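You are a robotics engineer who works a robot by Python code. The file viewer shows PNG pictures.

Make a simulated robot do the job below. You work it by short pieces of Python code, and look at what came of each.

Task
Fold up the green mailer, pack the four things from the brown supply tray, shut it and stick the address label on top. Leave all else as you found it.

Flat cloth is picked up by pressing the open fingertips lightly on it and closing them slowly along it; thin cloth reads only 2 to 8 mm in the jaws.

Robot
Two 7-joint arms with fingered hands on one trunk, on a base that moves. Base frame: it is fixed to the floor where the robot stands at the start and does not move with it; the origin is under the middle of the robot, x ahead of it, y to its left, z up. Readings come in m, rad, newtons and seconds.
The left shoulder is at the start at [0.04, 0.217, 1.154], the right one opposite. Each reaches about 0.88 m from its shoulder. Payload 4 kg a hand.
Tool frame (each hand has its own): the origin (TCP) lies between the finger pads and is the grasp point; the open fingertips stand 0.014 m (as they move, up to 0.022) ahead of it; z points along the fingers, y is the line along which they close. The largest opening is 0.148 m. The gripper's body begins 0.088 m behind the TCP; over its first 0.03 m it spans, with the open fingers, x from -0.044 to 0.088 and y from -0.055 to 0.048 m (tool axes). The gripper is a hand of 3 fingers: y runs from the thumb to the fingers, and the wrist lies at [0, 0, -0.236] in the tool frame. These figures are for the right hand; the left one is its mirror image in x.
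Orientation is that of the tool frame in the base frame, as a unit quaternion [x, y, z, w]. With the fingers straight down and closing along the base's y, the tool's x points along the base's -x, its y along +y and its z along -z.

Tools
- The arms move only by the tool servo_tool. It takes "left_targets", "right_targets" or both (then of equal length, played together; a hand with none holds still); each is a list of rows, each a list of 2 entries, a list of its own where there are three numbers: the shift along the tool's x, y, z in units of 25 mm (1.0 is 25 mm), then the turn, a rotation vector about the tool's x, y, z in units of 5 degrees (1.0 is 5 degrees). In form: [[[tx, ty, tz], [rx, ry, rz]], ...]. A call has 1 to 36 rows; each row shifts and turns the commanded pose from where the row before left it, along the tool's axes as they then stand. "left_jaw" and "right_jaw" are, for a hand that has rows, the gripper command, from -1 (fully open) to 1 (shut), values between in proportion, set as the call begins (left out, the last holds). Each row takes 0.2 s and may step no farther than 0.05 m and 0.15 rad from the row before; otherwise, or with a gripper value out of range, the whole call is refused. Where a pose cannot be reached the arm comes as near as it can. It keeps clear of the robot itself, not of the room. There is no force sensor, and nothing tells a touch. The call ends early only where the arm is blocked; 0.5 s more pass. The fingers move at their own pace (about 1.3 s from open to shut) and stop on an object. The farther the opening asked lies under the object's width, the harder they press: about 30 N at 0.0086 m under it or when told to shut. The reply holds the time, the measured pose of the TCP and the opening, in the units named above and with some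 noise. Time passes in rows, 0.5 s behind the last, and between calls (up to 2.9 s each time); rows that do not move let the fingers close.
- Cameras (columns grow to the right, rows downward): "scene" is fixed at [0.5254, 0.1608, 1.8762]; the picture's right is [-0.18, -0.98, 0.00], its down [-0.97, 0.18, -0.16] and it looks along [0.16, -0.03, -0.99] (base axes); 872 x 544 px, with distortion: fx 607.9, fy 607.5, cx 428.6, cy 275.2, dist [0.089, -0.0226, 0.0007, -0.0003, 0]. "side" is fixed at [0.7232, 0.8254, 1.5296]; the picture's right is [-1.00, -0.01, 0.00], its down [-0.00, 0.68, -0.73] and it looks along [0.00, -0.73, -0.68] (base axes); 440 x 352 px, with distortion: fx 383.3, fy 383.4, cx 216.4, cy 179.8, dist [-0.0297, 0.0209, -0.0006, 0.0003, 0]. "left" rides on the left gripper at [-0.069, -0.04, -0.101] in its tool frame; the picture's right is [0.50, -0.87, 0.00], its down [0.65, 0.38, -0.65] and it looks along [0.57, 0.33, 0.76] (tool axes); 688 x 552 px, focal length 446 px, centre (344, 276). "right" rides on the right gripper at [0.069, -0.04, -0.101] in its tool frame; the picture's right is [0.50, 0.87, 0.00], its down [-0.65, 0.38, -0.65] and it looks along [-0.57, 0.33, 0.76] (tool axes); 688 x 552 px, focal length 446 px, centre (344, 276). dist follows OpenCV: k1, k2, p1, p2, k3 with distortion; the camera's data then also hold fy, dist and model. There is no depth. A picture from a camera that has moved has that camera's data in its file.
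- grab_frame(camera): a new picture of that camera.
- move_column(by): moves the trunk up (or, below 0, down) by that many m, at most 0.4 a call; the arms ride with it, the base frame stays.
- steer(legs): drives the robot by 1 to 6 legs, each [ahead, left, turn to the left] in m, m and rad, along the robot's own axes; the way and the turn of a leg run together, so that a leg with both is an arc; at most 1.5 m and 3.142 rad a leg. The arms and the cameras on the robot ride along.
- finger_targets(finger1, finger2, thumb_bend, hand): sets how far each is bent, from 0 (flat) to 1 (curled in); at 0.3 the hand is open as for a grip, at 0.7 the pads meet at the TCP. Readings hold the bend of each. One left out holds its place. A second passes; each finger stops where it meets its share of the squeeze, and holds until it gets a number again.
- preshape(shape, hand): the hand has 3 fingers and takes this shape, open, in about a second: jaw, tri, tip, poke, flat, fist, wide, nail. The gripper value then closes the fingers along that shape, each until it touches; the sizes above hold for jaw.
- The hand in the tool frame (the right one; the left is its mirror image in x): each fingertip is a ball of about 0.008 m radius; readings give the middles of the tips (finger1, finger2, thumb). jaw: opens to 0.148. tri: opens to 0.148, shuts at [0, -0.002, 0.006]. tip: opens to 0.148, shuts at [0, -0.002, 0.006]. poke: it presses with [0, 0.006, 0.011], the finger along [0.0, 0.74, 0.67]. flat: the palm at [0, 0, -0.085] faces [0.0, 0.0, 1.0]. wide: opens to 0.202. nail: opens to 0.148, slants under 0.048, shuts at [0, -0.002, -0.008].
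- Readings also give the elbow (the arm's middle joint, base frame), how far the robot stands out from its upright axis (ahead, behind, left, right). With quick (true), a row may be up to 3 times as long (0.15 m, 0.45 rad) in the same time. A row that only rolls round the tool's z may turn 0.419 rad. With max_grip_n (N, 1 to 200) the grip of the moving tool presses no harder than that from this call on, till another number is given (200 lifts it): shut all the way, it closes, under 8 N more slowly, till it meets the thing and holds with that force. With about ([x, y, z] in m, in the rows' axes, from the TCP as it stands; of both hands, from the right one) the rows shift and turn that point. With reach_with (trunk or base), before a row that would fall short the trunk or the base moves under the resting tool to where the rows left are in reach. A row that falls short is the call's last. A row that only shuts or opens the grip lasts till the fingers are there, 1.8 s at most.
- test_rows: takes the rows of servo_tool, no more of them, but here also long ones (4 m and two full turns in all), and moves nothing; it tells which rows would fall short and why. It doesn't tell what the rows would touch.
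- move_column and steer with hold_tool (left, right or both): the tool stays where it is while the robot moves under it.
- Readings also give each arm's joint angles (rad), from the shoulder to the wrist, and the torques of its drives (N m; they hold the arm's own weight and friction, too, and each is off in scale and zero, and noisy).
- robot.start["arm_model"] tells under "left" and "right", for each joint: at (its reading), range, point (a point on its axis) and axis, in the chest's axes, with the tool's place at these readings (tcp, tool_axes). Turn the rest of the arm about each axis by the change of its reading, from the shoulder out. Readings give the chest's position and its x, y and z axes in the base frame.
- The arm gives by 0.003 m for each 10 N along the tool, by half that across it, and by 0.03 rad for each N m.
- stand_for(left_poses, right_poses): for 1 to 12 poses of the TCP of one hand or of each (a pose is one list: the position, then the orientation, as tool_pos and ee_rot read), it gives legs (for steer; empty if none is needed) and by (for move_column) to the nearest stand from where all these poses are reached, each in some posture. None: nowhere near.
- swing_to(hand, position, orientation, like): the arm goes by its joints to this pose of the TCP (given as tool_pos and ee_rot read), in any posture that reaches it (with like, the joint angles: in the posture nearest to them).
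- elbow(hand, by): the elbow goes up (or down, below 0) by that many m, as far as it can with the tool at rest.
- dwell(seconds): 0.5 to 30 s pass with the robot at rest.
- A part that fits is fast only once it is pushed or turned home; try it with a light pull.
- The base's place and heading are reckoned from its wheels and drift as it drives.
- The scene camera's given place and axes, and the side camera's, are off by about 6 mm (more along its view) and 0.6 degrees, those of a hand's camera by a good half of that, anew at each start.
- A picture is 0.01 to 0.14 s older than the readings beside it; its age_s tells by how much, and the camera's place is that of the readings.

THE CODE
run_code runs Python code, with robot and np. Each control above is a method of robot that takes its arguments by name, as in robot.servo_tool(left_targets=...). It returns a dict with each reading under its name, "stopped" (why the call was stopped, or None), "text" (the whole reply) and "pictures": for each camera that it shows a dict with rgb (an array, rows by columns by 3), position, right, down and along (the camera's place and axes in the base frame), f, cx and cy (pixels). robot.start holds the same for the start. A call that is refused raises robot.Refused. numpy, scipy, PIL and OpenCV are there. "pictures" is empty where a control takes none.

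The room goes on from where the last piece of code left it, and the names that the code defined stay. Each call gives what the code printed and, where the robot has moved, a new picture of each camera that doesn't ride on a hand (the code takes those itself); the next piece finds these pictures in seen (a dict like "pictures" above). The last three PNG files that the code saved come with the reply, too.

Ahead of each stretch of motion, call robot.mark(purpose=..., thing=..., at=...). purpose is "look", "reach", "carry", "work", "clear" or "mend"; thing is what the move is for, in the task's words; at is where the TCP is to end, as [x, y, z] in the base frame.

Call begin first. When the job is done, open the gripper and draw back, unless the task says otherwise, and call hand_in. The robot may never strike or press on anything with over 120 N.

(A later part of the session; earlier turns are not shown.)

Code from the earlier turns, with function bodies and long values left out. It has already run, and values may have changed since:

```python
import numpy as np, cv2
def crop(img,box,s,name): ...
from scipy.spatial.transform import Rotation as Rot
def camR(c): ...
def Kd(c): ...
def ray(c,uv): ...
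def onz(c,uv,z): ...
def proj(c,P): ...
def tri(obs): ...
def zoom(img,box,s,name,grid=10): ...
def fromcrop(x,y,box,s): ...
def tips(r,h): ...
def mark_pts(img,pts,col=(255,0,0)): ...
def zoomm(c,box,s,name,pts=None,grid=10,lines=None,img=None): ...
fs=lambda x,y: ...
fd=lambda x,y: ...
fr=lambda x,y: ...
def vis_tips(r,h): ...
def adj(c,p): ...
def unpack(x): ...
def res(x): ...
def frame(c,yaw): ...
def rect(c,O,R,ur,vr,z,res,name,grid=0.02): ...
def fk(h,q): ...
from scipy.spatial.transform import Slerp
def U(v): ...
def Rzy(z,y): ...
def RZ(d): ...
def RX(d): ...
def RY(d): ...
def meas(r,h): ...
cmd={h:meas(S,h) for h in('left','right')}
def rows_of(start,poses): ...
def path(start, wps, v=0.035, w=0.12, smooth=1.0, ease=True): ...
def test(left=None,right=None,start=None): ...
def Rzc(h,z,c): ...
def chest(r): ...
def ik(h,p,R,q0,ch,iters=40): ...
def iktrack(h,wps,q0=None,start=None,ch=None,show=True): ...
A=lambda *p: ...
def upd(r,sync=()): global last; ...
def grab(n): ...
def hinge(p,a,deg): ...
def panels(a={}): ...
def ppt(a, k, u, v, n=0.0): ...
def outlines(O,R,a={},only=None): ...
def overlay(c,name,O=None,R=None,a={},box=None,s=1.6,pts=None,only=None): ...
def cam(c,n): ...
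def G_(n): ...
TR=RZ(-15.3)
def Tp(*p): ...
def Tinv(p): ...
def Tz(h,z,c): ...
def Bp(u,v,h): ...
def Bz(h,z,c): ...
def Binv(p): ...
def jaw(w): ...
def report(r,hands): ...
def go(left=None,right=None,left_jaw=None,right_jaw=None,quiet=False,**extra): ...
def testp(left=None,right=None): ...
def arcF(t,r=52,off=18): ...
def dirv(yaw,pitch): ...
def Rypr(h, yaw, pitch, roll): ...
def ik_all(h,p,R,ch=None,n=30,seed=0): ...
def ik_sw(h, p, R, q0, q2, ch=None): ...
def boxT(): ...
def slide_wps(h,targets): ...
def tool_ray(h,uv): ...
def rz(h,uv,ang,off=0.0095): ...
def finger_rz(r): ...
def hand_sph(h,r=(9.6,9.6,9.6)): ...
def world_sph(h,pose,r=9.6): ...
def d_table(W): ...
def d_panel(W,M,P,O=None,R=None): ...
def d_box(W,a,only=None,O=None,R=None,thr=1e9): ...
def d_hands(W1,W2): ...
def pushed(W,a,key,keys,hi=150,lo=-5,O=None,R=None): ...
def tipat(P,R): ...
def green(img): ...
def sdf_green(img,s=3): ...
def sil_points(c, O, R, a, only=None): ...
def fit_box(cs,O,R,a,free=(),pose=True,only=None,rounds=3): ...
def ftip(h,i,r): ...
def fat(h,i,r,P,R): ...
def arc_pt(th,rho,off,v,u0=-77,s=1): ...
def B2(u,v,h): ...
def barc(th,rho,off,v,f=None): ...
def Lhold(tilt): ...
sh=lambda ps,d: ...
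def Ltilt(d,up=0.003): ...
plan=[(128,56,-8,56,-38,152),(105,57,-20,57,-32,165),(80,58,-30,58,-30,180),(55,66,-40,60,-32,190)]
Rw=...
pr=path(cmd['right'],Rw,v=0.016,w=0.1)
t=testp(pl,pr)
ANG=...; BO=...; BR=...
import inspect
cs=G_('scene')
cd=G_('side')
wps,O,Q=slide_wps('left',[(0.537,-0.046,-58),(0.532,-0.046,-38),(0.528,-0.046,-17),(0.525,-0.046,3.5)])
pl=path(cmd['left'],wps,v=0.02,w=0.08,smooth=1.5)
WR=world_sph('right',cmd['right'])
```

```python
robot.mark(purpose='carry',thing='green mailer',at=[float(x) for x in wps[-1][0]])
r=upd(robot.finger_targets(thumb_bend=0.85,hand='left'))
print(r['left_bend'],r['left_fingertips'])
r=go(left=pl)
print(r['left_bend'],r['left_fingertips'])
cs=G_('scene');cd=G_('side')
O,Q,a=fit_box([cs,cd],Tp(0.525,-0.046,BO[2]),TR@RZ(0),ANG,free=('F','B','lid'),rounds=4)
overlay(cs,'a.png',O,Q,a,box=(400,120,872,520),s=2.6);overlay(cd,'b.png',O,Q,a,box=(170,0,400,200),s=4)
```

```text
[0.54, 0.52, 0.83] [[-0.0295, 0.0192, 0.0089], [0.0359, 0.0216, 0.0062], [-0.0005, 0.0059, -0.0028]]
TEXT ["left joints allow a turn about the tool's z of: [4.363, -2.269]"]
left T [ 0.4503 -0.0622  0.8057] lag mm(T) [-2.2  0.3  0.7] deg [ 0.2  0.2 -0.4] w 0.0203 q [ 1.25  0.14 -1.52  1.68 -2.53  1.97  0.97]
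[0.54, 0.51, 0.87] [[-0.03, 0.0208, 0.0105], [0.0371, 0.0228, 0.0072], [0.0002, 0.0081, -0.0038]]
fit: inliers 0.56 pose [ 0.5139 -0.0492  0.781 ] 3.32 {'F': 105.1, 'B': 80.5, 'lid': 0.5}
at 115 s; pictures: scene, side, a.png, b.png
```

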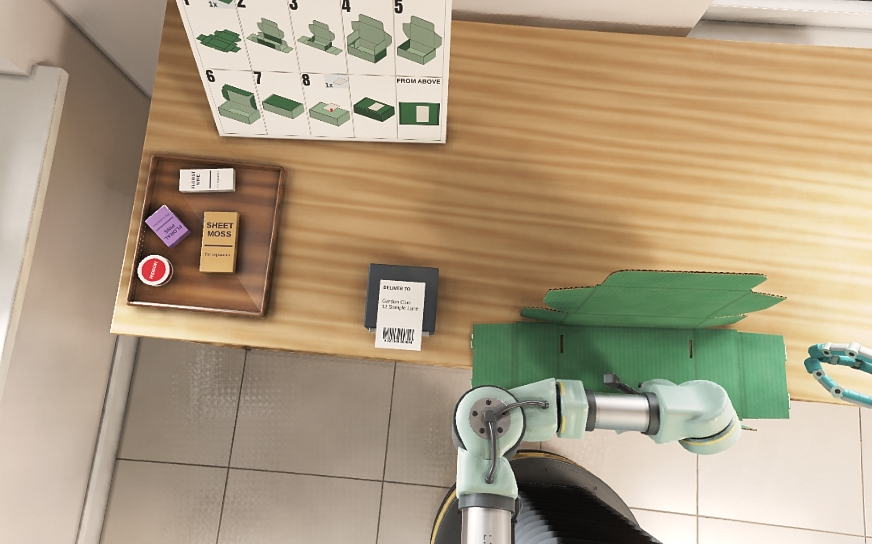

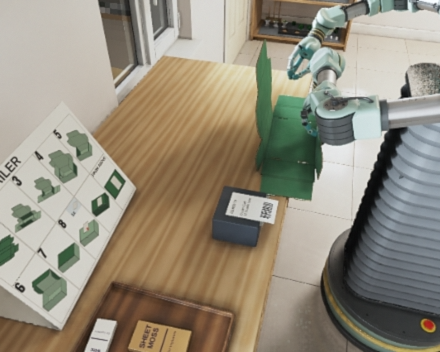

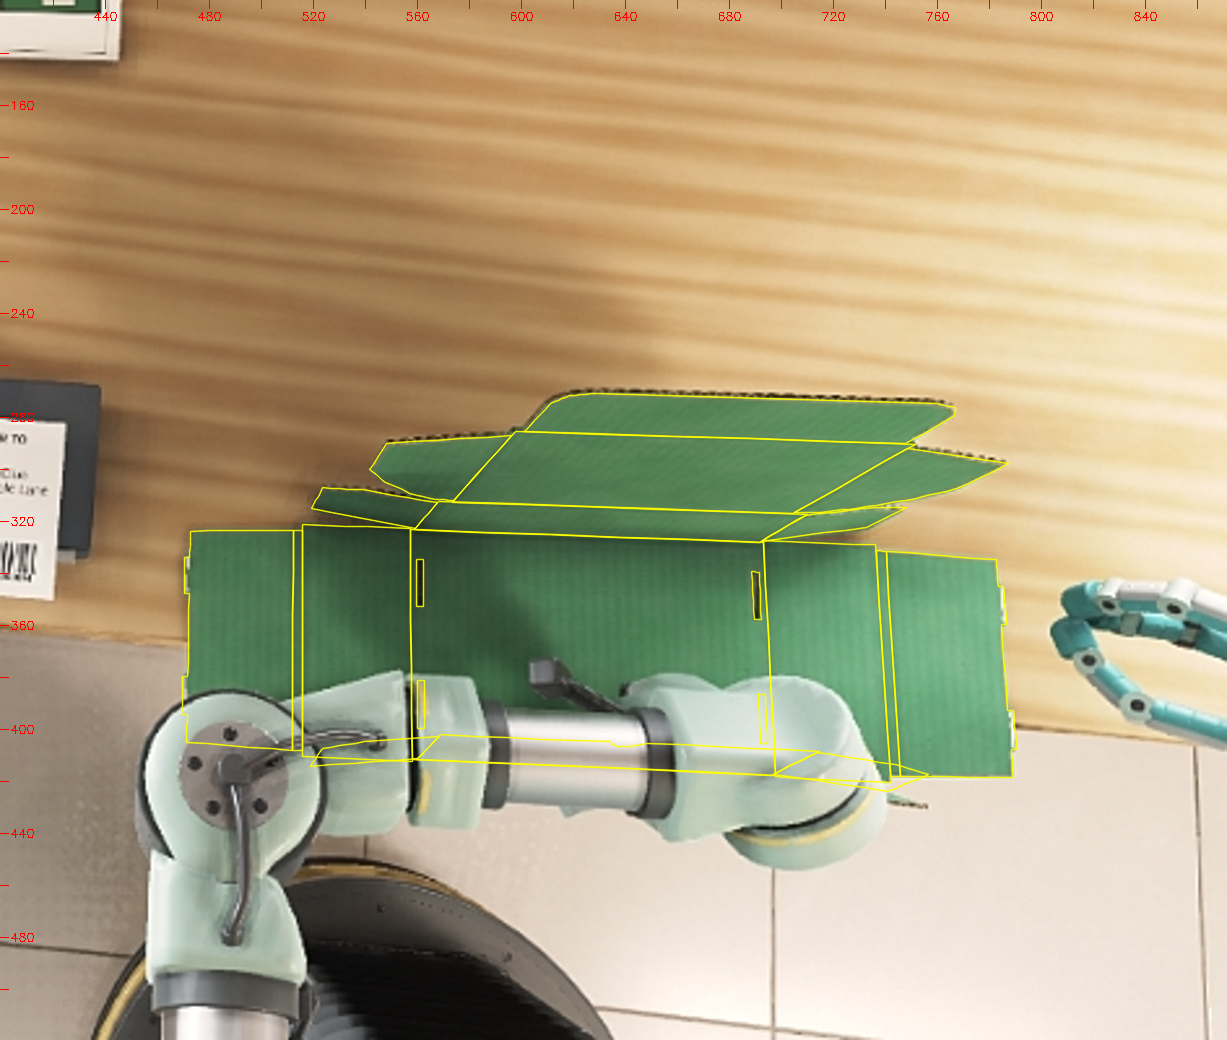

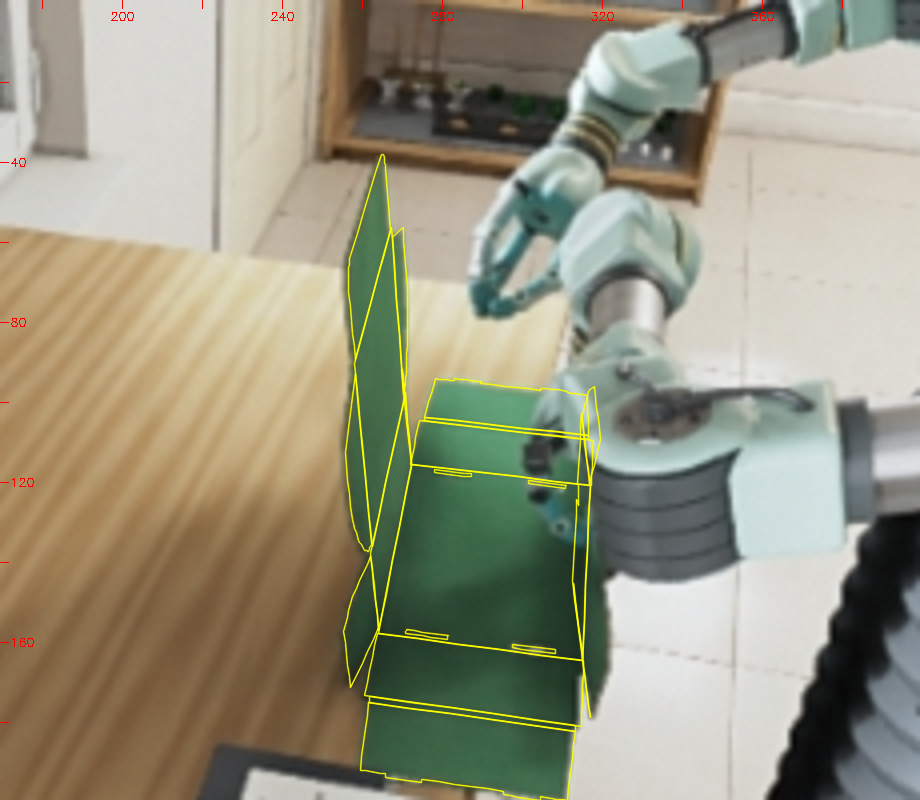

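```python
BO,BR=O,Q
ANG.update(F=82,B=80.5,lid=0.5)
MV=np.diag([1.,-1,1]);MX=np.diag([-1.,1,1]);RB0=np.array([[-1.,0,0],[0,1,0],[0,0,-1]])
def HR(h,yaw=0,tilt=0,beta=0,roll=0):
    # given for the right side; mirrored for the left hand
    R=RZ(yaw)@RX(tilt)@RY(-beta)@RB0@RZ(roll)
    return BR@(R if h=='right' else MV@R@MX)
def SP(h,u,v,hh): return Bp(u,v if h=='right' else -v,hh)
def tipsB(h,pose,r):
    if np.isscalar(r): r=(r,)*3
    return np.round([Binv(pose[0]+pose[1]@ftip(h,i,r[i])) for i in range(3)])
def midat(h,r,P,R): return (P-R@np.array([0,r/2,6])/1000,R)   # P = middle between finger1 and finger2
def ear_ang(W,key,a,lo=-15):
    out=None
    for t in np.arange(150,lo,-1.):
        d=d_box(W,{**a,key:t},[key])[key]
        if d[0]<-2: return float(t+1),d[1]
def ear_plan(h,vend=-98):
    E=[(midat(h,82,SP(h,-45,-168,105),HR(h,-4,14)),82),
       (midat(h,82,SP(h,-45,-165,48),HR(h,-4,14)),82),
       (midat(h,82,SP(h,-10,-178,48),HR(h,-22,14)),82),
       (midat(h,82,SP(h,28,-180,48),HR(h,-24,14)),82),
       (midat(h,82,SP(h,47,-172,48),HR(h,-15,14)),82),
       (midat(h,82,SP(h,45,-158,48),HR(h,-5,14)),82),
       (midat(h,82,SP(h,15,-152,48),HR(h,0,14)),82),
       (midat(h,52,SP(h,0,-148,45),HR(h,0,18)),52),
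       (midat(h,52,SP(h,0,-120,45),HR(h,0,22)),52),
       (midat(h,52,SP(h,0,vend,45),HR(h,0,22)),52)]
    return E
E=ear_plan('right')
RLf=HR('left',0,0,0,0)
hold=lambda h,hh,u=5,v=-45,yaw=0:(SP(h,u,v,hh),HR(h,yaw))
for yaw in (60,0,-60):
    p,R=hold('left',13,yaw=yaw);print(yaw,'cam',np.round(Binv(p+R@[-.069,-.04,-.101])),tipsB('left',(p,R),40).tolist())
WL=world_sph('left',hold('left',13,yaw=60),40)
print(d_box(WL,{**ANG,'F':90,'B':90},thr=30))
for ps,rr in E:
    W=world_sph('right',ps,rr)
    print(tipsB('right',ps,rr).tolist(),ear_ang(W,'eFR',ANG),ear_ang(W,'eBR',ANG),d_box(W,ANG,['wR','lid','B','F','SR','iR','floor'],thr=15),d_hands(W,WL))
iktrack('right',[e[0] for e in E])
```

```text
60 cam [  5. 125. 114.] [[-30.0, 65.0, 7.0], [5.0, 5.0, 7.0], [40.0, 65.0, 7.0]]
0 cam [-64.  85. 114.] [[-30.0, 25.0, 7.0], [40.0, 25.0, 7.0], [5.0, 85.0, 7.0]]
-60 cam [-64.   5. 114.] [[5.0, 5.0, 7.0], [40.0, 65.0, 7.0], [-30.0, 65.0, 7.0]]
{'floor': (-3.5, 'f1d'), 'F': (17.6, 'f1m'), 'B': (7.6, 'thm'), 'lid': (12.6, 'thp'), 'T': (14.2, 'wrist')}
[[-116.0, -163.0, 105.0], [26.0, -173.0, 105.0], [-53.0, -287.0, 75.0]] None None {} (145, 'f2d', 'f2m')
[[-116.0, -160.0, 48.0], [26.0, -170.0, 48.0], [-53.0, -284.0, 18.0]] None (52.0, 'f2d') {'iR': (10.9, 'thd')} (135, 'f2d', 'f2m')
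[[-76.0, -151.0, 48.0], [56.0, -205.0, 48.0], [-55.0, -289.0, 18.0]] (28.0, 'f1d') None {'iR': (13.8, 'thd')} (137, 'f1d', 'f2m')
[[-37.0, -151.0, 48.0], [93.0, -209.0, 48.0], [-21.0, -289.0, 18.0]] (63.0, 'f1d') None {'iR': (15.0, 'thd')} (121, 'f1d', 'f2m')
[[-22.0, -154.0, 48.0], [116.0, -190.0, 48.0], [16.0, -287.0, 18.0]] (67.0, 'f1d') None {} (119, 'f1d', 'f2m')
[[-26.0, -152.0, 48.0], [116.0, -164.0, 48.0], [35.0, -277.0, 18.0]] (67.0, 'f1d') None {'iR': (8.0, 'thd')} (119, 'f1d', 'f2m')
[[-56.0, -152.0, 48.0], [86.0, -152.0, 48.0], [15.0, -271.0, 18.0]] (50.0, 'f1d') (21.0, 'f2m') {'iR': (7.7, 'thd')} (129, 'f1d', 'f2m')
[[-45.0, -148.0, 45.0], [45.0, -148.0, 45.0], [0.0, -222.0, 21.0]] (61.0, 'f1d') (62.0, 'f2d') {'iR': (10.1, 'thd')} (118, 'f2d', 'f2m')
[[-45.0, -120.0, 45.0], [45.0, -120.0, 45.0], [0.0, -192.0, 16.0]] (100.0, 'f1d') (99.0, 'f2d') {'SR': (5.0, 'thd'), 'iR': (6.1, 'thd')} (91, 'f2d', 'f2m')
[[-45.0, -98.0, 45.0], [45.0, -98.0, 45.0], [-0.0, -170.0, 16.0]] (130.0, 'f1d') (129.0, 'f2d') {'SR': (4.9, 'thd')} (71, 'f2d', 'f2m')
right [ 1.87  0.89 -2.15  1.9   2.13 -1.17 -0.37] err 0.000 elbow [ 0.16 -0.57  1.21] wrist [ 0.38 -0.43  1.11]
right [ 1.74  0.86 -2.16  1.86  2.   -1.05 -0.39] err 0.000 elbow [ 0.17 -0.57  1.18] wrist [ 0.38 -0.43  1.05]
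right [ 1.76  0.85 -2.2   1.84  1.93 -0.98 -0.09] err 0.000 elbow [ 0.17 -0.57  1.19] wrist [ 0.38 -0.44  1.05]
right [ 1.74  0.79 -2.17  1.69  2.02 -1.   -0.16] err 0.000 elbow [ 0.19 -0.55  1.18] wrist [ 0.41 -0.44  1.05]
right [ 1.69  0.73 -2.11  1.54  2.15 -1.08 -0.41] err 0.000 elbow [ 0.21 -0.54  1.17] wrist [ 0.45 -0.45  1.05]
right [ 1.65  0.69 -2.06  1.47  2.21 -1.15 -0.59] err 0.000 elbow [ 0.23 -0.53  1.17] wrist [ 0.47 -0.44  1.05]
right [ 1.67  0.72 -2.07  1.58  2.17 -1.14 -0.6 ] err 0.000 elbow [ 0.21 -0.54  1.17] wrist [ 0.45 -0.43  1.05]
right [ 1.65  0.75 -2.05  1.65  2.15 -1.08 -0.6 ] err 0.000 elbow [ 0.21 -0.55  1.16] wrist [ 0.43 -0.43  1.05]
right [ 1.61  0.73 -2.02  1.65  2.17 -1.03 -0.61] err 0.000 elbow [ 0.21 -0.54  1.15] wrist [ 0.43 -0.41  1.04]
right [ 1.62  0.69 -2.02  1.66  2.14 -1.01 -0.56] err 0.000 elbow [ 0.23 -0.53  1.15] wrist [ 0.44 -0.39  1.04]
at 115 s; pictures: none, as the robot has not moved
```

```python
print(np.round(Binv(cmd['left'][0]),1))
def slerpR(A,B,t): return Slerp([0,1],Rot.from_matrix([A,B]))(t).as_matrix()
Rl0=cmd['left'][1];Rl1=HR('left',60)
u0,v0,h0=Binv(cmd['left'][0])
Lw=[(Bp(u0-7,v0,55),Rl0,0.02),(Bp(u0-10,v0+3,100),Rl0,0.03),(Bp(-35,22,110),slerpR(Rl0,Rl1,.5)),(Bp(5,45,92),Rl1),(Bp(5,45,26),Rl1),(Bp(5,45,13),Rl1,0.006)]
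pl=path(cmd['left'],Lw,v=0.035,w=0.12)
Rw=[(Bp(-10,-250,112),slerpR(cmd['right'][1],E[0][0][1],.5)),E[0][0],(*E[1][0],0.02)]
pr=path(cmd['right'],Rw,v=0.02,w=0.09)
print(len(pl),len(pr),testp(pl,pr))
def chk(h,ps,rr,a,skip=(),step=1,thr=12,other=None):
    for i,p in list(enumerate(ps))[::step]:
        W=world_sph(h,p,rr);d={k:v for k,v in d_box(W,a,thr=thr).items() if k not in skip};t=d_table(W)
        o=d_hands(W,other(i)) if other else (99,)
        if d or t[0]<thr or o[0]<25: print(i,np.round(Binv(p[0])),d,t if t[0]<thr else '',o if o[0]<25 else '')
chk('left',pl,40,ANG)
for rr in (10,82): print(rr);chk('right',pr,rr,ANG,other=lambda i:world_sph('left',pl[min(i,len(pl)-1)],40))
```

```text
[-62.1  -9.7  24. ]
13 13 every row is in reach
0 [-64. -10.  33.] {'F': (-8.8, 'f2d')}  
1 [-68. -10.  52.] {'F': (-7.5, 'f2d')}  
2 [-71.  -8.  77.] {'F': (-8.5, 'f2d')}  
3 [-68.  -4.  99.] {'F': (11.4, 'f2d')}  
10 [ 5. 45. 21.] {'floor': (4.8, 'f1d')} (7.8, 'f2d') 
11 [ 5. 45. 16.] {'floor': (-0.8, 'f1d')} (2.2, 'f2d') 
12 [ 5. 45. 13.] {'floor': (-3.5, 'f1d')} (-0.5, 'f2d') 
10
82
11 [ -48. -207.   53.] {'eFR': (12.0, 'f1d')}  
12 [ -48. -206.   44.] {'eFR': (10.3, 'f1d'), 'iR': (10.9, 'thd')}
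at 115 s; pictures: scene, side
```

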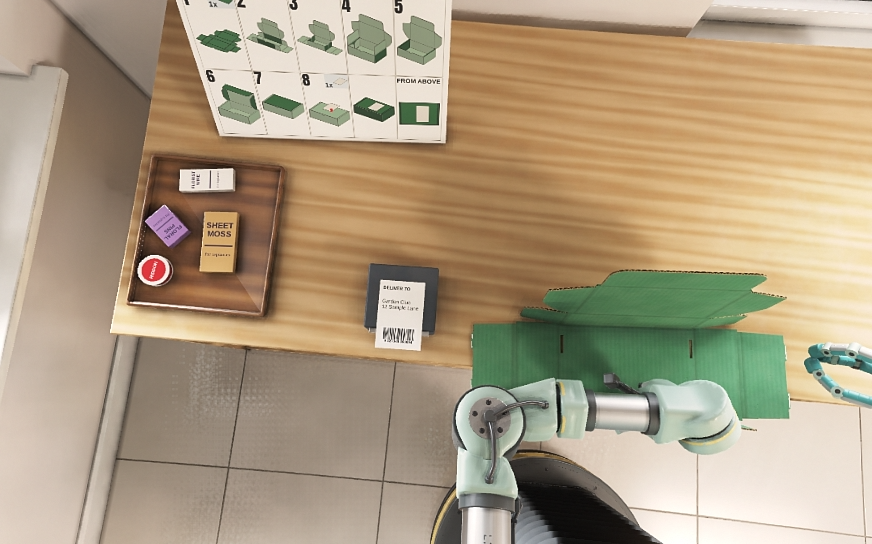

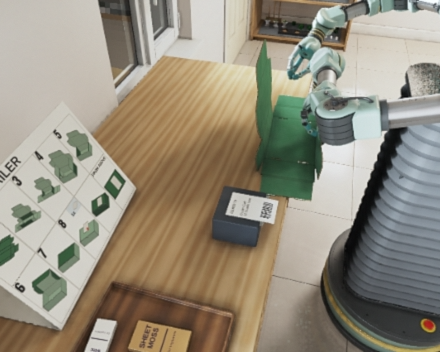

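```python
Lw=[(Bp(u0-13,v0,34),Rl0,0.015),(Bp(u0-20,v0+3,100),Rl0,0.03),(Bp(-38,22,112),slerpR(Rl0,Rl1,.5)),(Bp(5,45,92),Rl1),(Bp(5,45,26),Rl1),(Bp(5,45,13),Rl1,0.005)]
pl=path(cmd['left'],Lw,v=0.035,w=0.12)
pr=path(cmd['right'],Rw,v=0.016,w=0.075)
print(len(pl),len(pr));chk('left',pl,40,ANG,thr=5)
robot.mark(purpose='reach',thing='green mailer (floor and right ears)',at=[float(x) for x in pr[-1][0]])
r=upd(robot.finger_targets(thumb_bend=0.52,hand='left'))
r=go(pl,pr,right_jaw=-1)
print(r['left_bend'],r['left_fingertips'],r['right_bend'],r['right_fingertips'],r['left_joint torques'])
print(np.round(Binv(tips(r,'left'))),np.round(Binv(tips(r,'right'))))
cs=G_('scene');cd=G_('side');cl=G_('left');cr=G_('right')
overlay(cs,'a.png',a=ANG,box=(400,120,872,520),s=2.6);overlay(cl,'b.png',a=ANG,s=1.5);overlay(cr,'c.png',a=ANG,s=1.5)
```

```text
13 14
0 [-68. -10.  28.] {'F': (-4.4, 'f2d')}  
1 [-76.  -9.  46.] {'F': (1.4, 'f2d')}  
2 [-79.  -8.  75.] {'F': (0.6, 'f2d')}  
10 [ 5. 45. 20.] {'floor': (3.9, 'f1d')}  
11 [ 5. 45. 15.] {'floor': (-1.0, 'f1d')} (2.0, 'f2d') 
12 [ 5. 45. 13.] {'floor': (-3.5, 'f1d')} (-0.5, 'f2d') 
TEXT ["left joints allow a turn about the tool's z of: [4.538, -1.92]", "right joints allow a turn about the tool's z of: [3.491, -2.793]"]
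left T [ 0.5164 -0.005   0.7989] lag mm(T) [ 0.1 -1.   4.9] deg [ 0.7  0.8 -0.2] w 0.0495 q [ 1.24  0.23 -1.47  1.51 -2.51  1.93  1.21]
right T [ 0.4778 -0.2575  0.826 ] lag mm(T) [-0.3  0.3  1.1] deg [ 0.4 -0.2 -0.2] w 0.1476 q [ 1.65  0.91 -2.03  1.88  1.96 -1.13 -0.35]
[0.56, 0.52, 0.52] [[-0.029, 0.0154, 0.0083], [0.0355, 0.0189, 0.0051], [-0.0002, -0.0427, 0.0058]] [0.3, 0.3, 0.3] [[0.0714, 0.0412, 0.0057], [-0.0711, 0.0415, 0.0057], [0.0004, -0.082, 0.0063]] [14.55, 0.38, 2.97, 0.3, -0.6, -0.87, 0.06]
[[-23.  62.  10.]
 [  6.   4.  12.]
 [ 42.  65.  12.]] [[-116. -159.   50.]
 [  26. -169.   50.]
 [ -54. -283.   18.]]
at 120 s; pictures: scene, side, a.png, b.png, c.png
```

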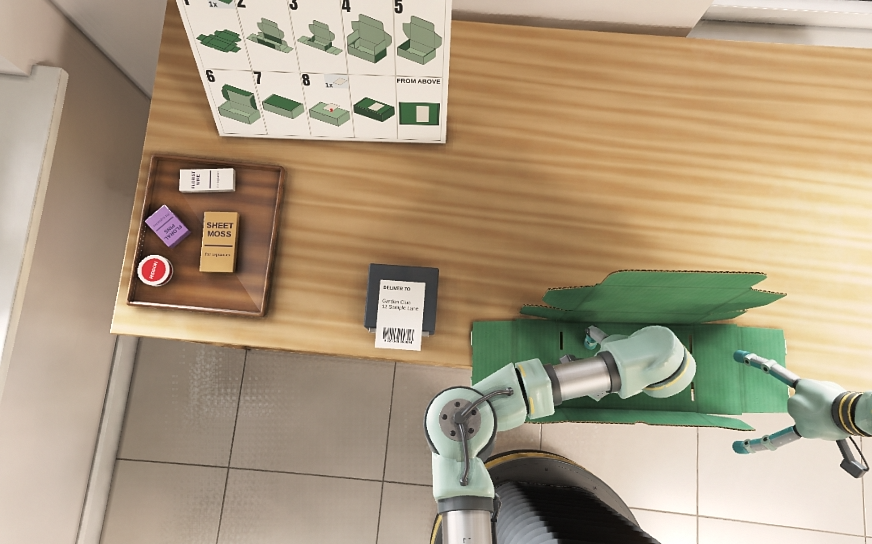

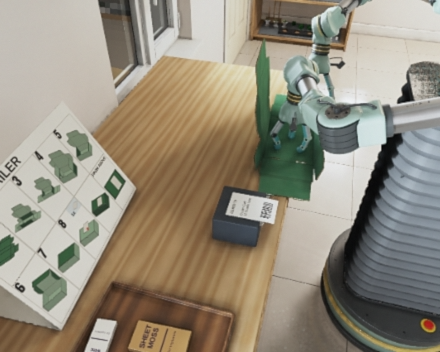

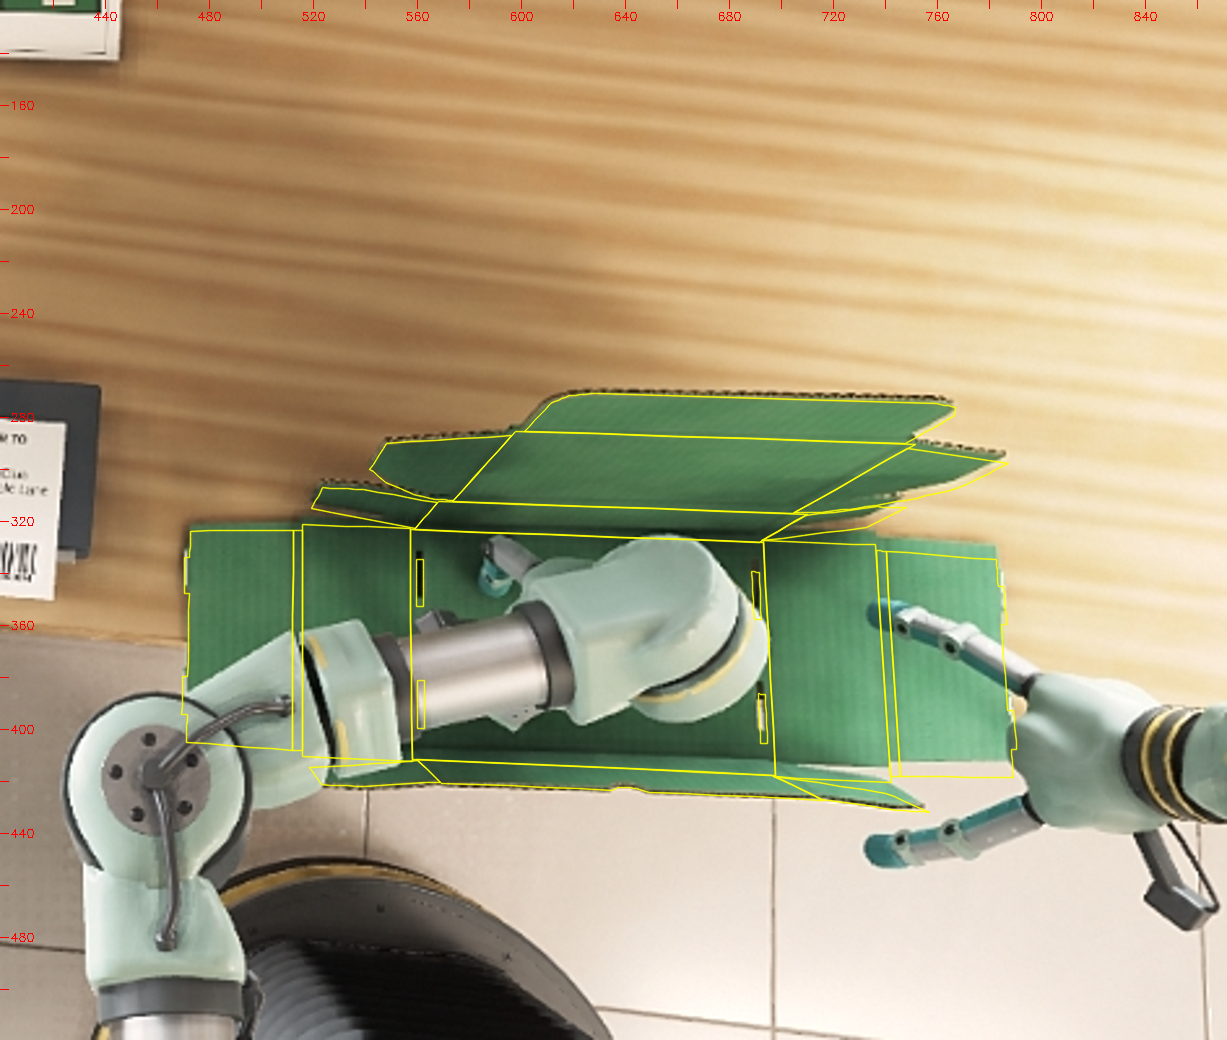

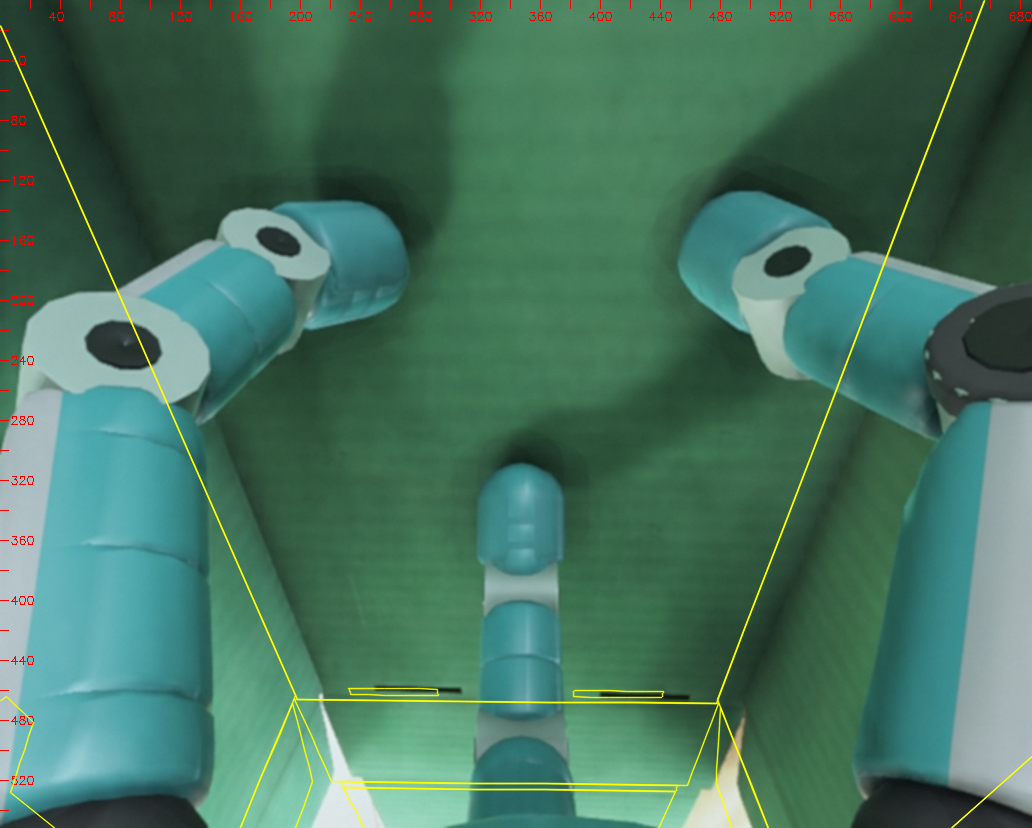

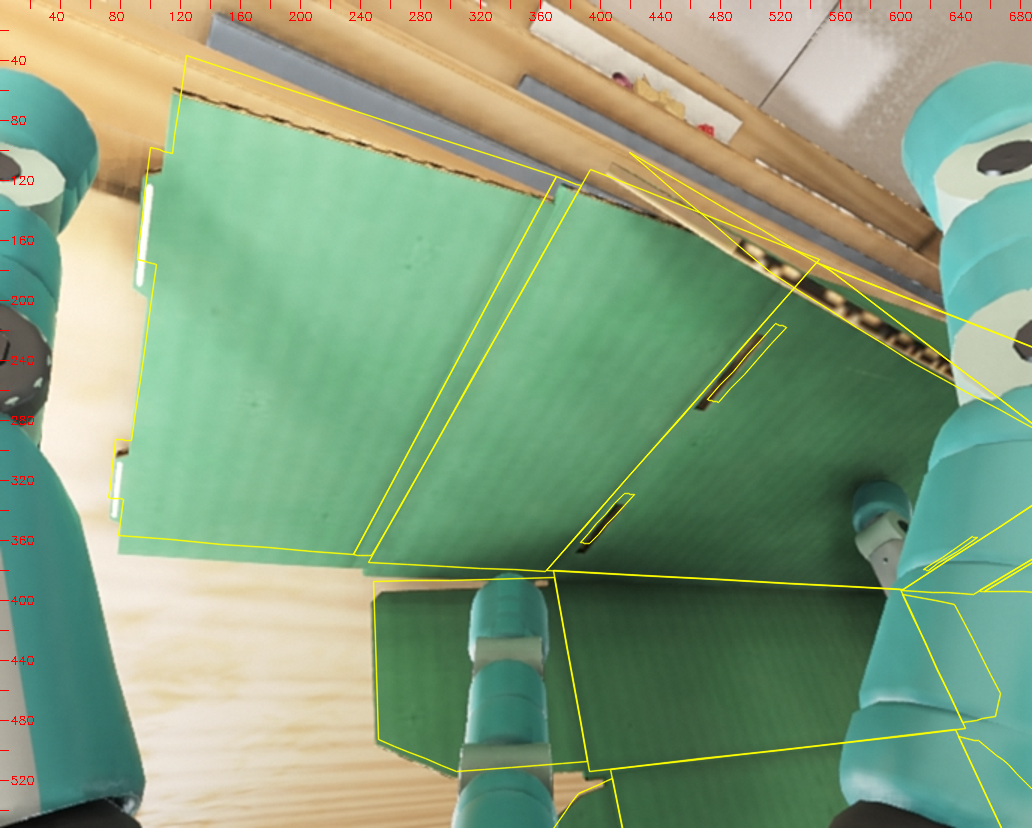

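```python
O,Q,a=fit_box([cs,cd],BO+BR@[0.007,0,0],BR@RZ(0.6),{**ANG,'F':77,'B':82},free=('F','B','lid','eFR','eBR','eBL'),rounds=4)
overlay(cs,'a.png',O,Q,a,box=(440,240,872,480),s=3);overlay(cd,'b.png',O,Q,a,box=(220,20,370,210),s=5)
```

```text
fit: inliers 0.64 pose [ 0.5213 -0.0488  0.781 ] 3.89 {'F': 77.2, 'B': 82.1, 'lid': 0.3, 'eFR': -6.7, 'eBR': -8.7, 'eBL': -8.1}
at 120 s; pictures: a.png, b.png
```

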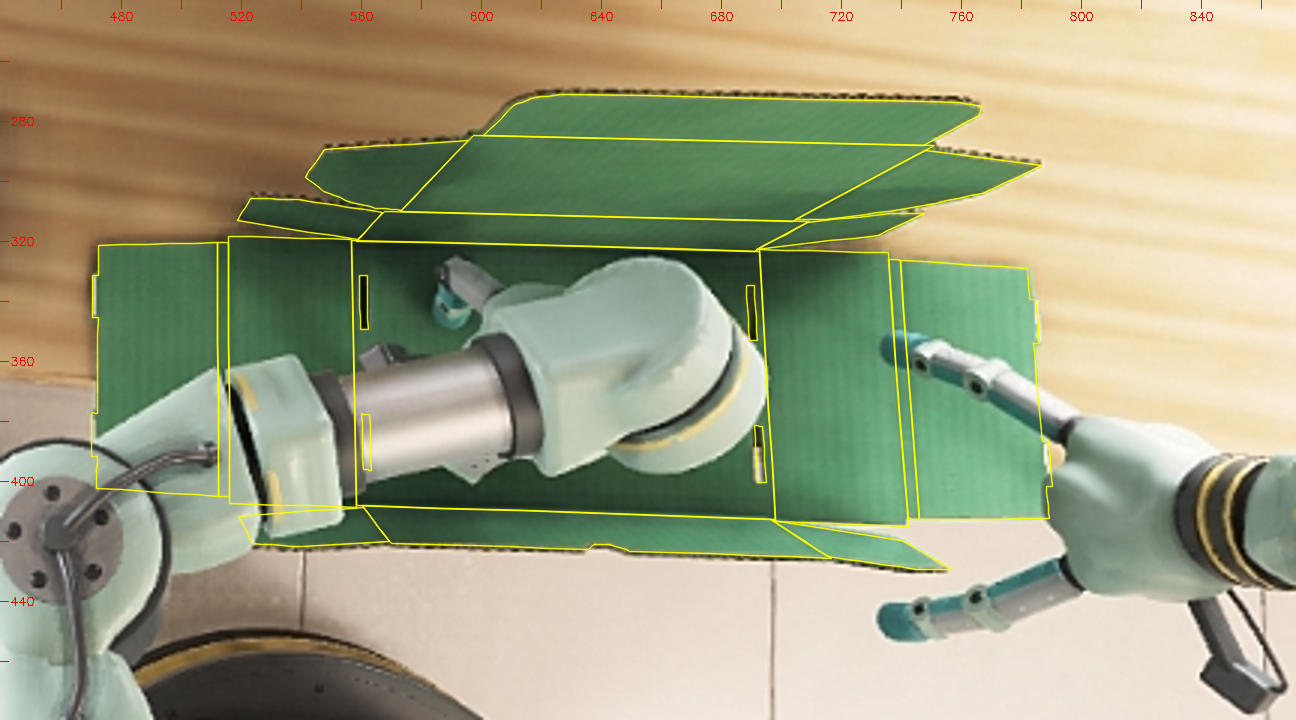

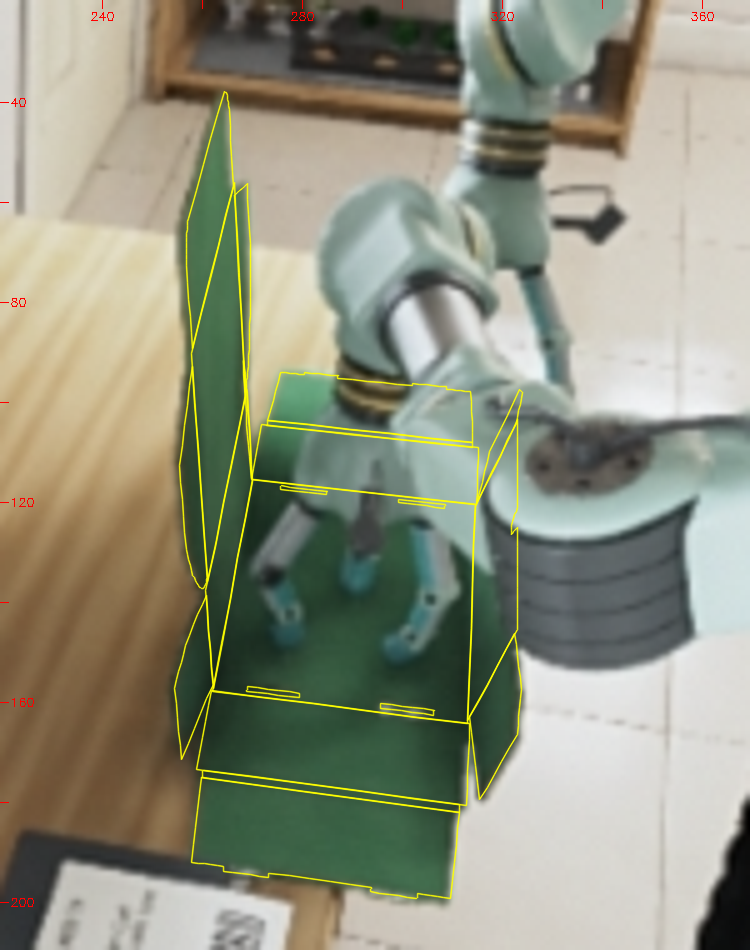

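```python
BO,BR=O,Q;ANG.update(a)
h='right'
E=ear_plan(h)
E[6]=(midat(h,82,SP(h,20,-154,48),HR(h,0,14)),82)
E[7]=(midat(h,52,SP(h,-2,-146,46),HR(h,0,17)),52);E[8]=(midat(h,52,SP(h,-2,-120,45),HR(h,0,21)),52);E[9]=(midat(h,52,SP(h,-2,-98,45),HR(h,0,21)),52)
p1=path(cmd[h],[e[0] for e in E[2:7]],v=0.018,w=0.09)
chk(h,p1,82,ANG,skip=('eFR',),thr=6)
p2=path(E[6][0],[E[7][0]],v=0.005,w=0.05)
p3=path(E[7][0],[E[8][0],E[9][0]],v=0.01,w=0.05)
for rr in (82,52): chk(h,p2,rr,ANG,skip=('eFR','eBR'),thr=4)
print(len(p1),len(p2),len(p3),testp(right=p1+p2+p3))
for ps,rr in E[6:]:
    W=world_sph(h,ps,rr);print(tipsB(h,ps,rr).tolist(),ear_ang(W,'eFR',ANG),ear_ang(W,'eBR',ANG))
robot.mark(purpose='work',thing='green mailer (right ears)',at=[float(x) for x in p3[-1][0]])
r=go(right=p1,quiet=True)
r=go(right=p2,right_jaw=jaw(0.088))
print(np.round(Binv(tips(r,h))))
cs=G_('scene');cr=G_('right')
overlay(cs,'a.png',a={**ANG,'eFR':62,'eBR':62},box=(600,240,872,480),s=4);overlay(cr,'c.png',a={**ANG,'eFR':62,'eBR':62},s=1.5)
```

```text
6 [  21. -215.   44.] {'eBR': (5.9, 'f2d')}  
10 [  28. -197.   44.] {'eBR': (-7.5, 'f2d')}  
11 [  20. -195.   44.] {'eBR': (-10.0, 'f2d')}  
6 [  -1. -174.   44.] {'iR': (3.9, 'thd')}  
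7 [  -2. -173.   44.] {'iR': (3.7, 'thd')}  
12 8 6 every row is in reach
[[-51.0, -154.0, 48.0], [91.0, -154.0, 48.0], [20.0, -273.0, 18.0]] (54.0, 'f1d') (11.0, 'f2d')
[[-47.0, -146.0, 46.0], [43.0, -146.0, 46.0], [-2.0, -221.0, 23.0]] (64.0, 'f1d') (65.0, 'f2d')
[[-47.0, -120.0, 45.0], [43.0, -120.0, 45.0], [-2.0, -193.0, 17.0]] (99.0, 'f1d') (99.0, 'f2d')
[[-47.0, -98.0, 45.0], [43.0, -98.0, 45.0], [-2.0, -171.0, 17.0]] (129.0, 'f1d') (128.0, 'f2d')
TEXT ["right joints allow a turn about the tool's z of: [4.014, -2.618]"]
TEXT ["right joints allow a turn about the tool's z of: [3.84, -2.618]"]
right T [ 0.5312 -0.2225  0.8254] lag mm(T) [ 0.3 -1.3  0.3] deg [-0.   0.1 -0.2] w 0.0987 q [ 1.59  0.76 -1.94  1.64  2.12 -1.18 -0.54]
[[ -53. -143.   48.]
 [  43. -148.   47.]
 [  -2. -225.   23.]]
at 126 s; pictures: scene, side, a.png, c.png
```

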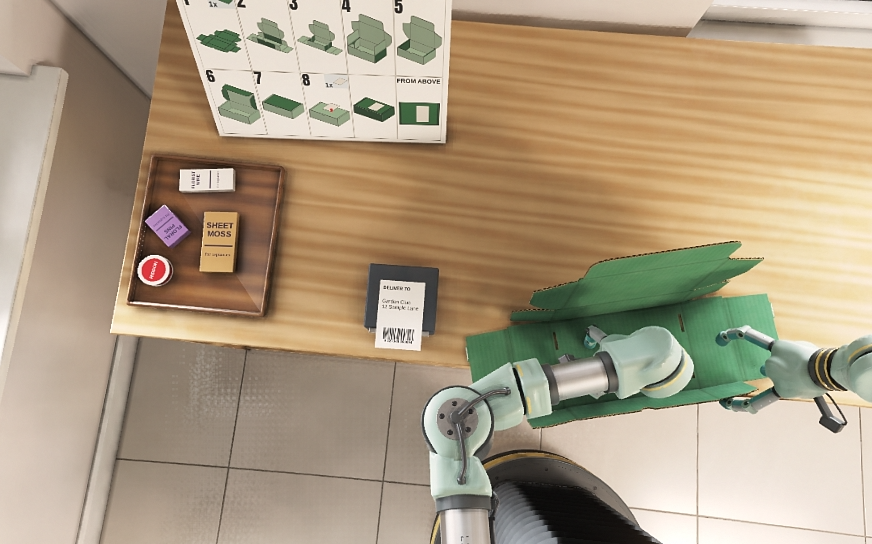

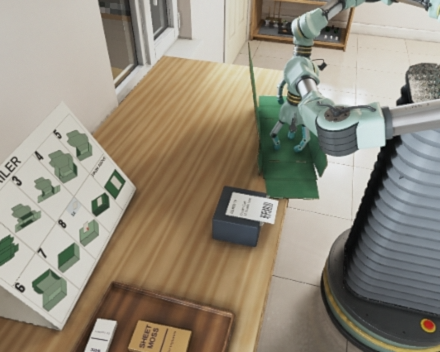

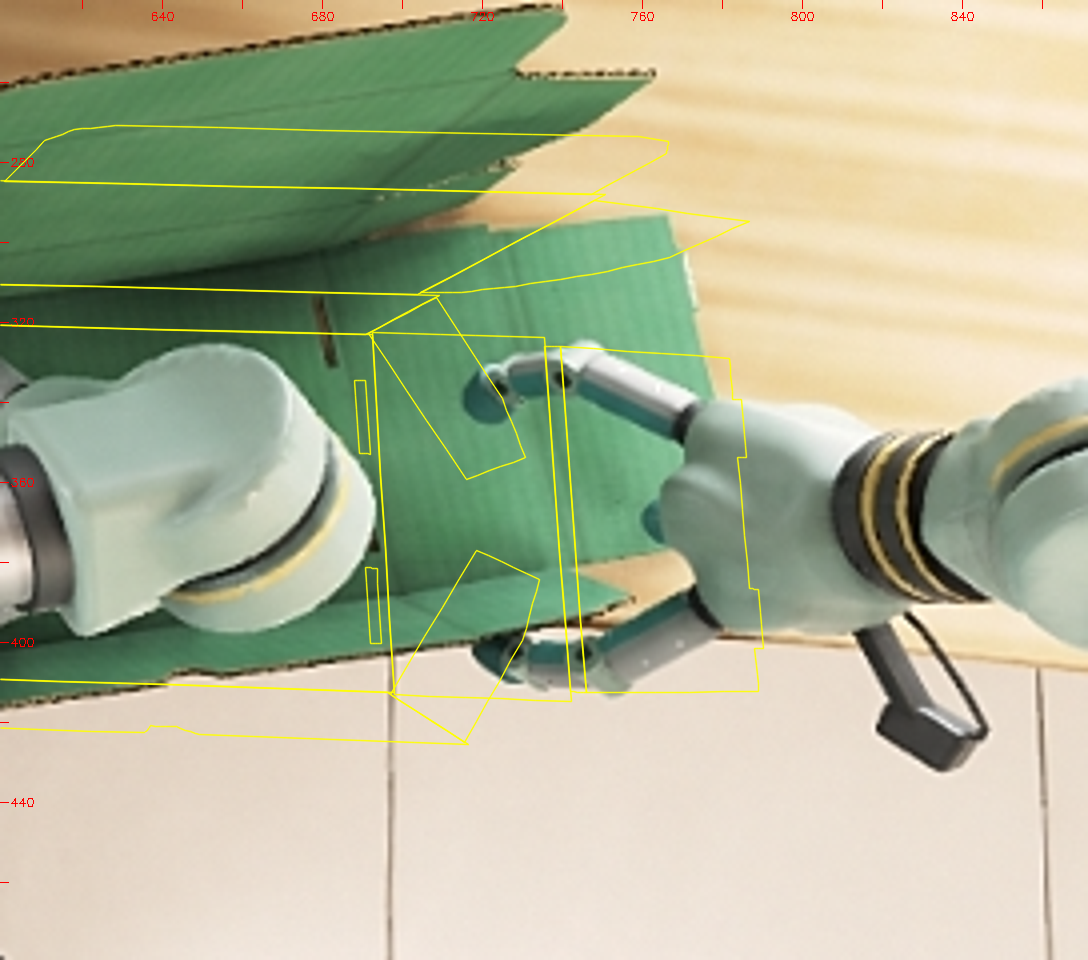

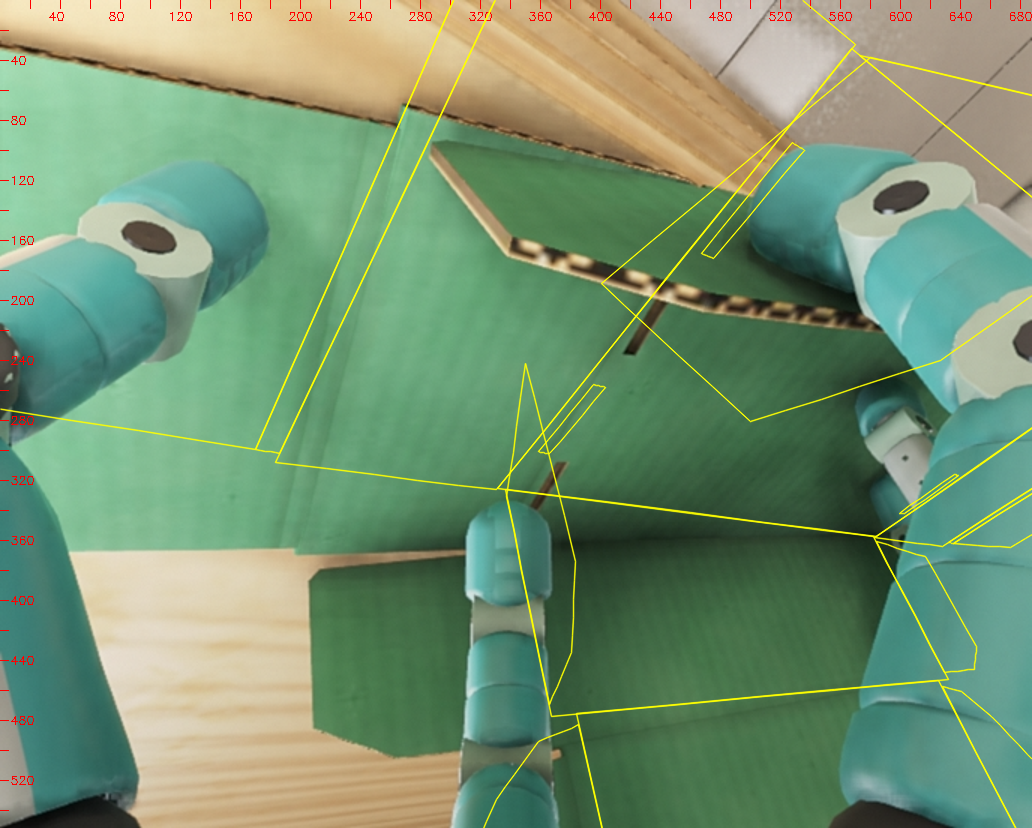

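```python
cd=G_('side');cl=G_('left')
O,Q,a=fit_box([cs,cd],BO+BR@[0.010,0,0],BR@RZ(10),{**ANG,'F':82,'eFR':5},free=('F','B','lid','eFR','eBR','eBL'),rounds=5)
D=Q@BR.T;piv=np.linalg.solve(np.eye(2)-D[:2,:2],(O-D@BO)[:2]);print('pivot',np.round(Binv(np.r_[piv,BO[2]])))
print(r['left_bend'],r['left_fingertips'],r['left_joint torques'],np.round(Binv(tips(r,'left')),1));report(r,['left'])
print(r['right_bend'],r['right_fingertips'],r['right_joint torques'])
overlay(cs,'a.png',O,Q,a,box=(440,220,872,480),s=3);overlay(cd,'b.png',O,Q,a,box=(220,20,370,210),s=5);overlay(cl,'c.png',O,Q,a,s=1.5)
```

```text
fit: inliers 0.64 pose [ 0.5397 -0.0422  0.781 ] 13.62 {'F': 79.2, 'B': 79.7, 'lid': 0.4, 'eFR': 3.0, 'eBR': -8.7, 'eBL': -7.8}
pivot [-22. 114.   0.]
[0.6, 0.52, 0.52] [[-0.0245, 0.0099, 0.0064], [0.0346, 0.02, 0.0052], [-0.0002, -0.0427, 0.0058]] [14.31, -0.04, 3.28, 1.42, 0.14, -0.18, 0.12] [[-22.3  62.2  10.8]
 [ -2.4   5.7  11.9]
 [ 35.5  66.6  11.1]]
left T [ 0.5165 -0.0034  0.7981] lag mm(T) [0.2 0.6 4.1] deg [ 0.   0.4 -0.4] w 0.0423 q [ 1.24  0.24 -1.46  1.52 -2.51  1.93  1.22]
[0.41, 0.46, 0.44] [[0.0515, 0.0308, 0.0061], [-0.0449, 0.0258, 0.0055], [0.0001, -0.055, 0.0056]] [17.06, 0.27, 7.28, 0.73, 0.26, 0.26, 0.07]
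at 126 s; pictures: a.png, b.png, c.png
```

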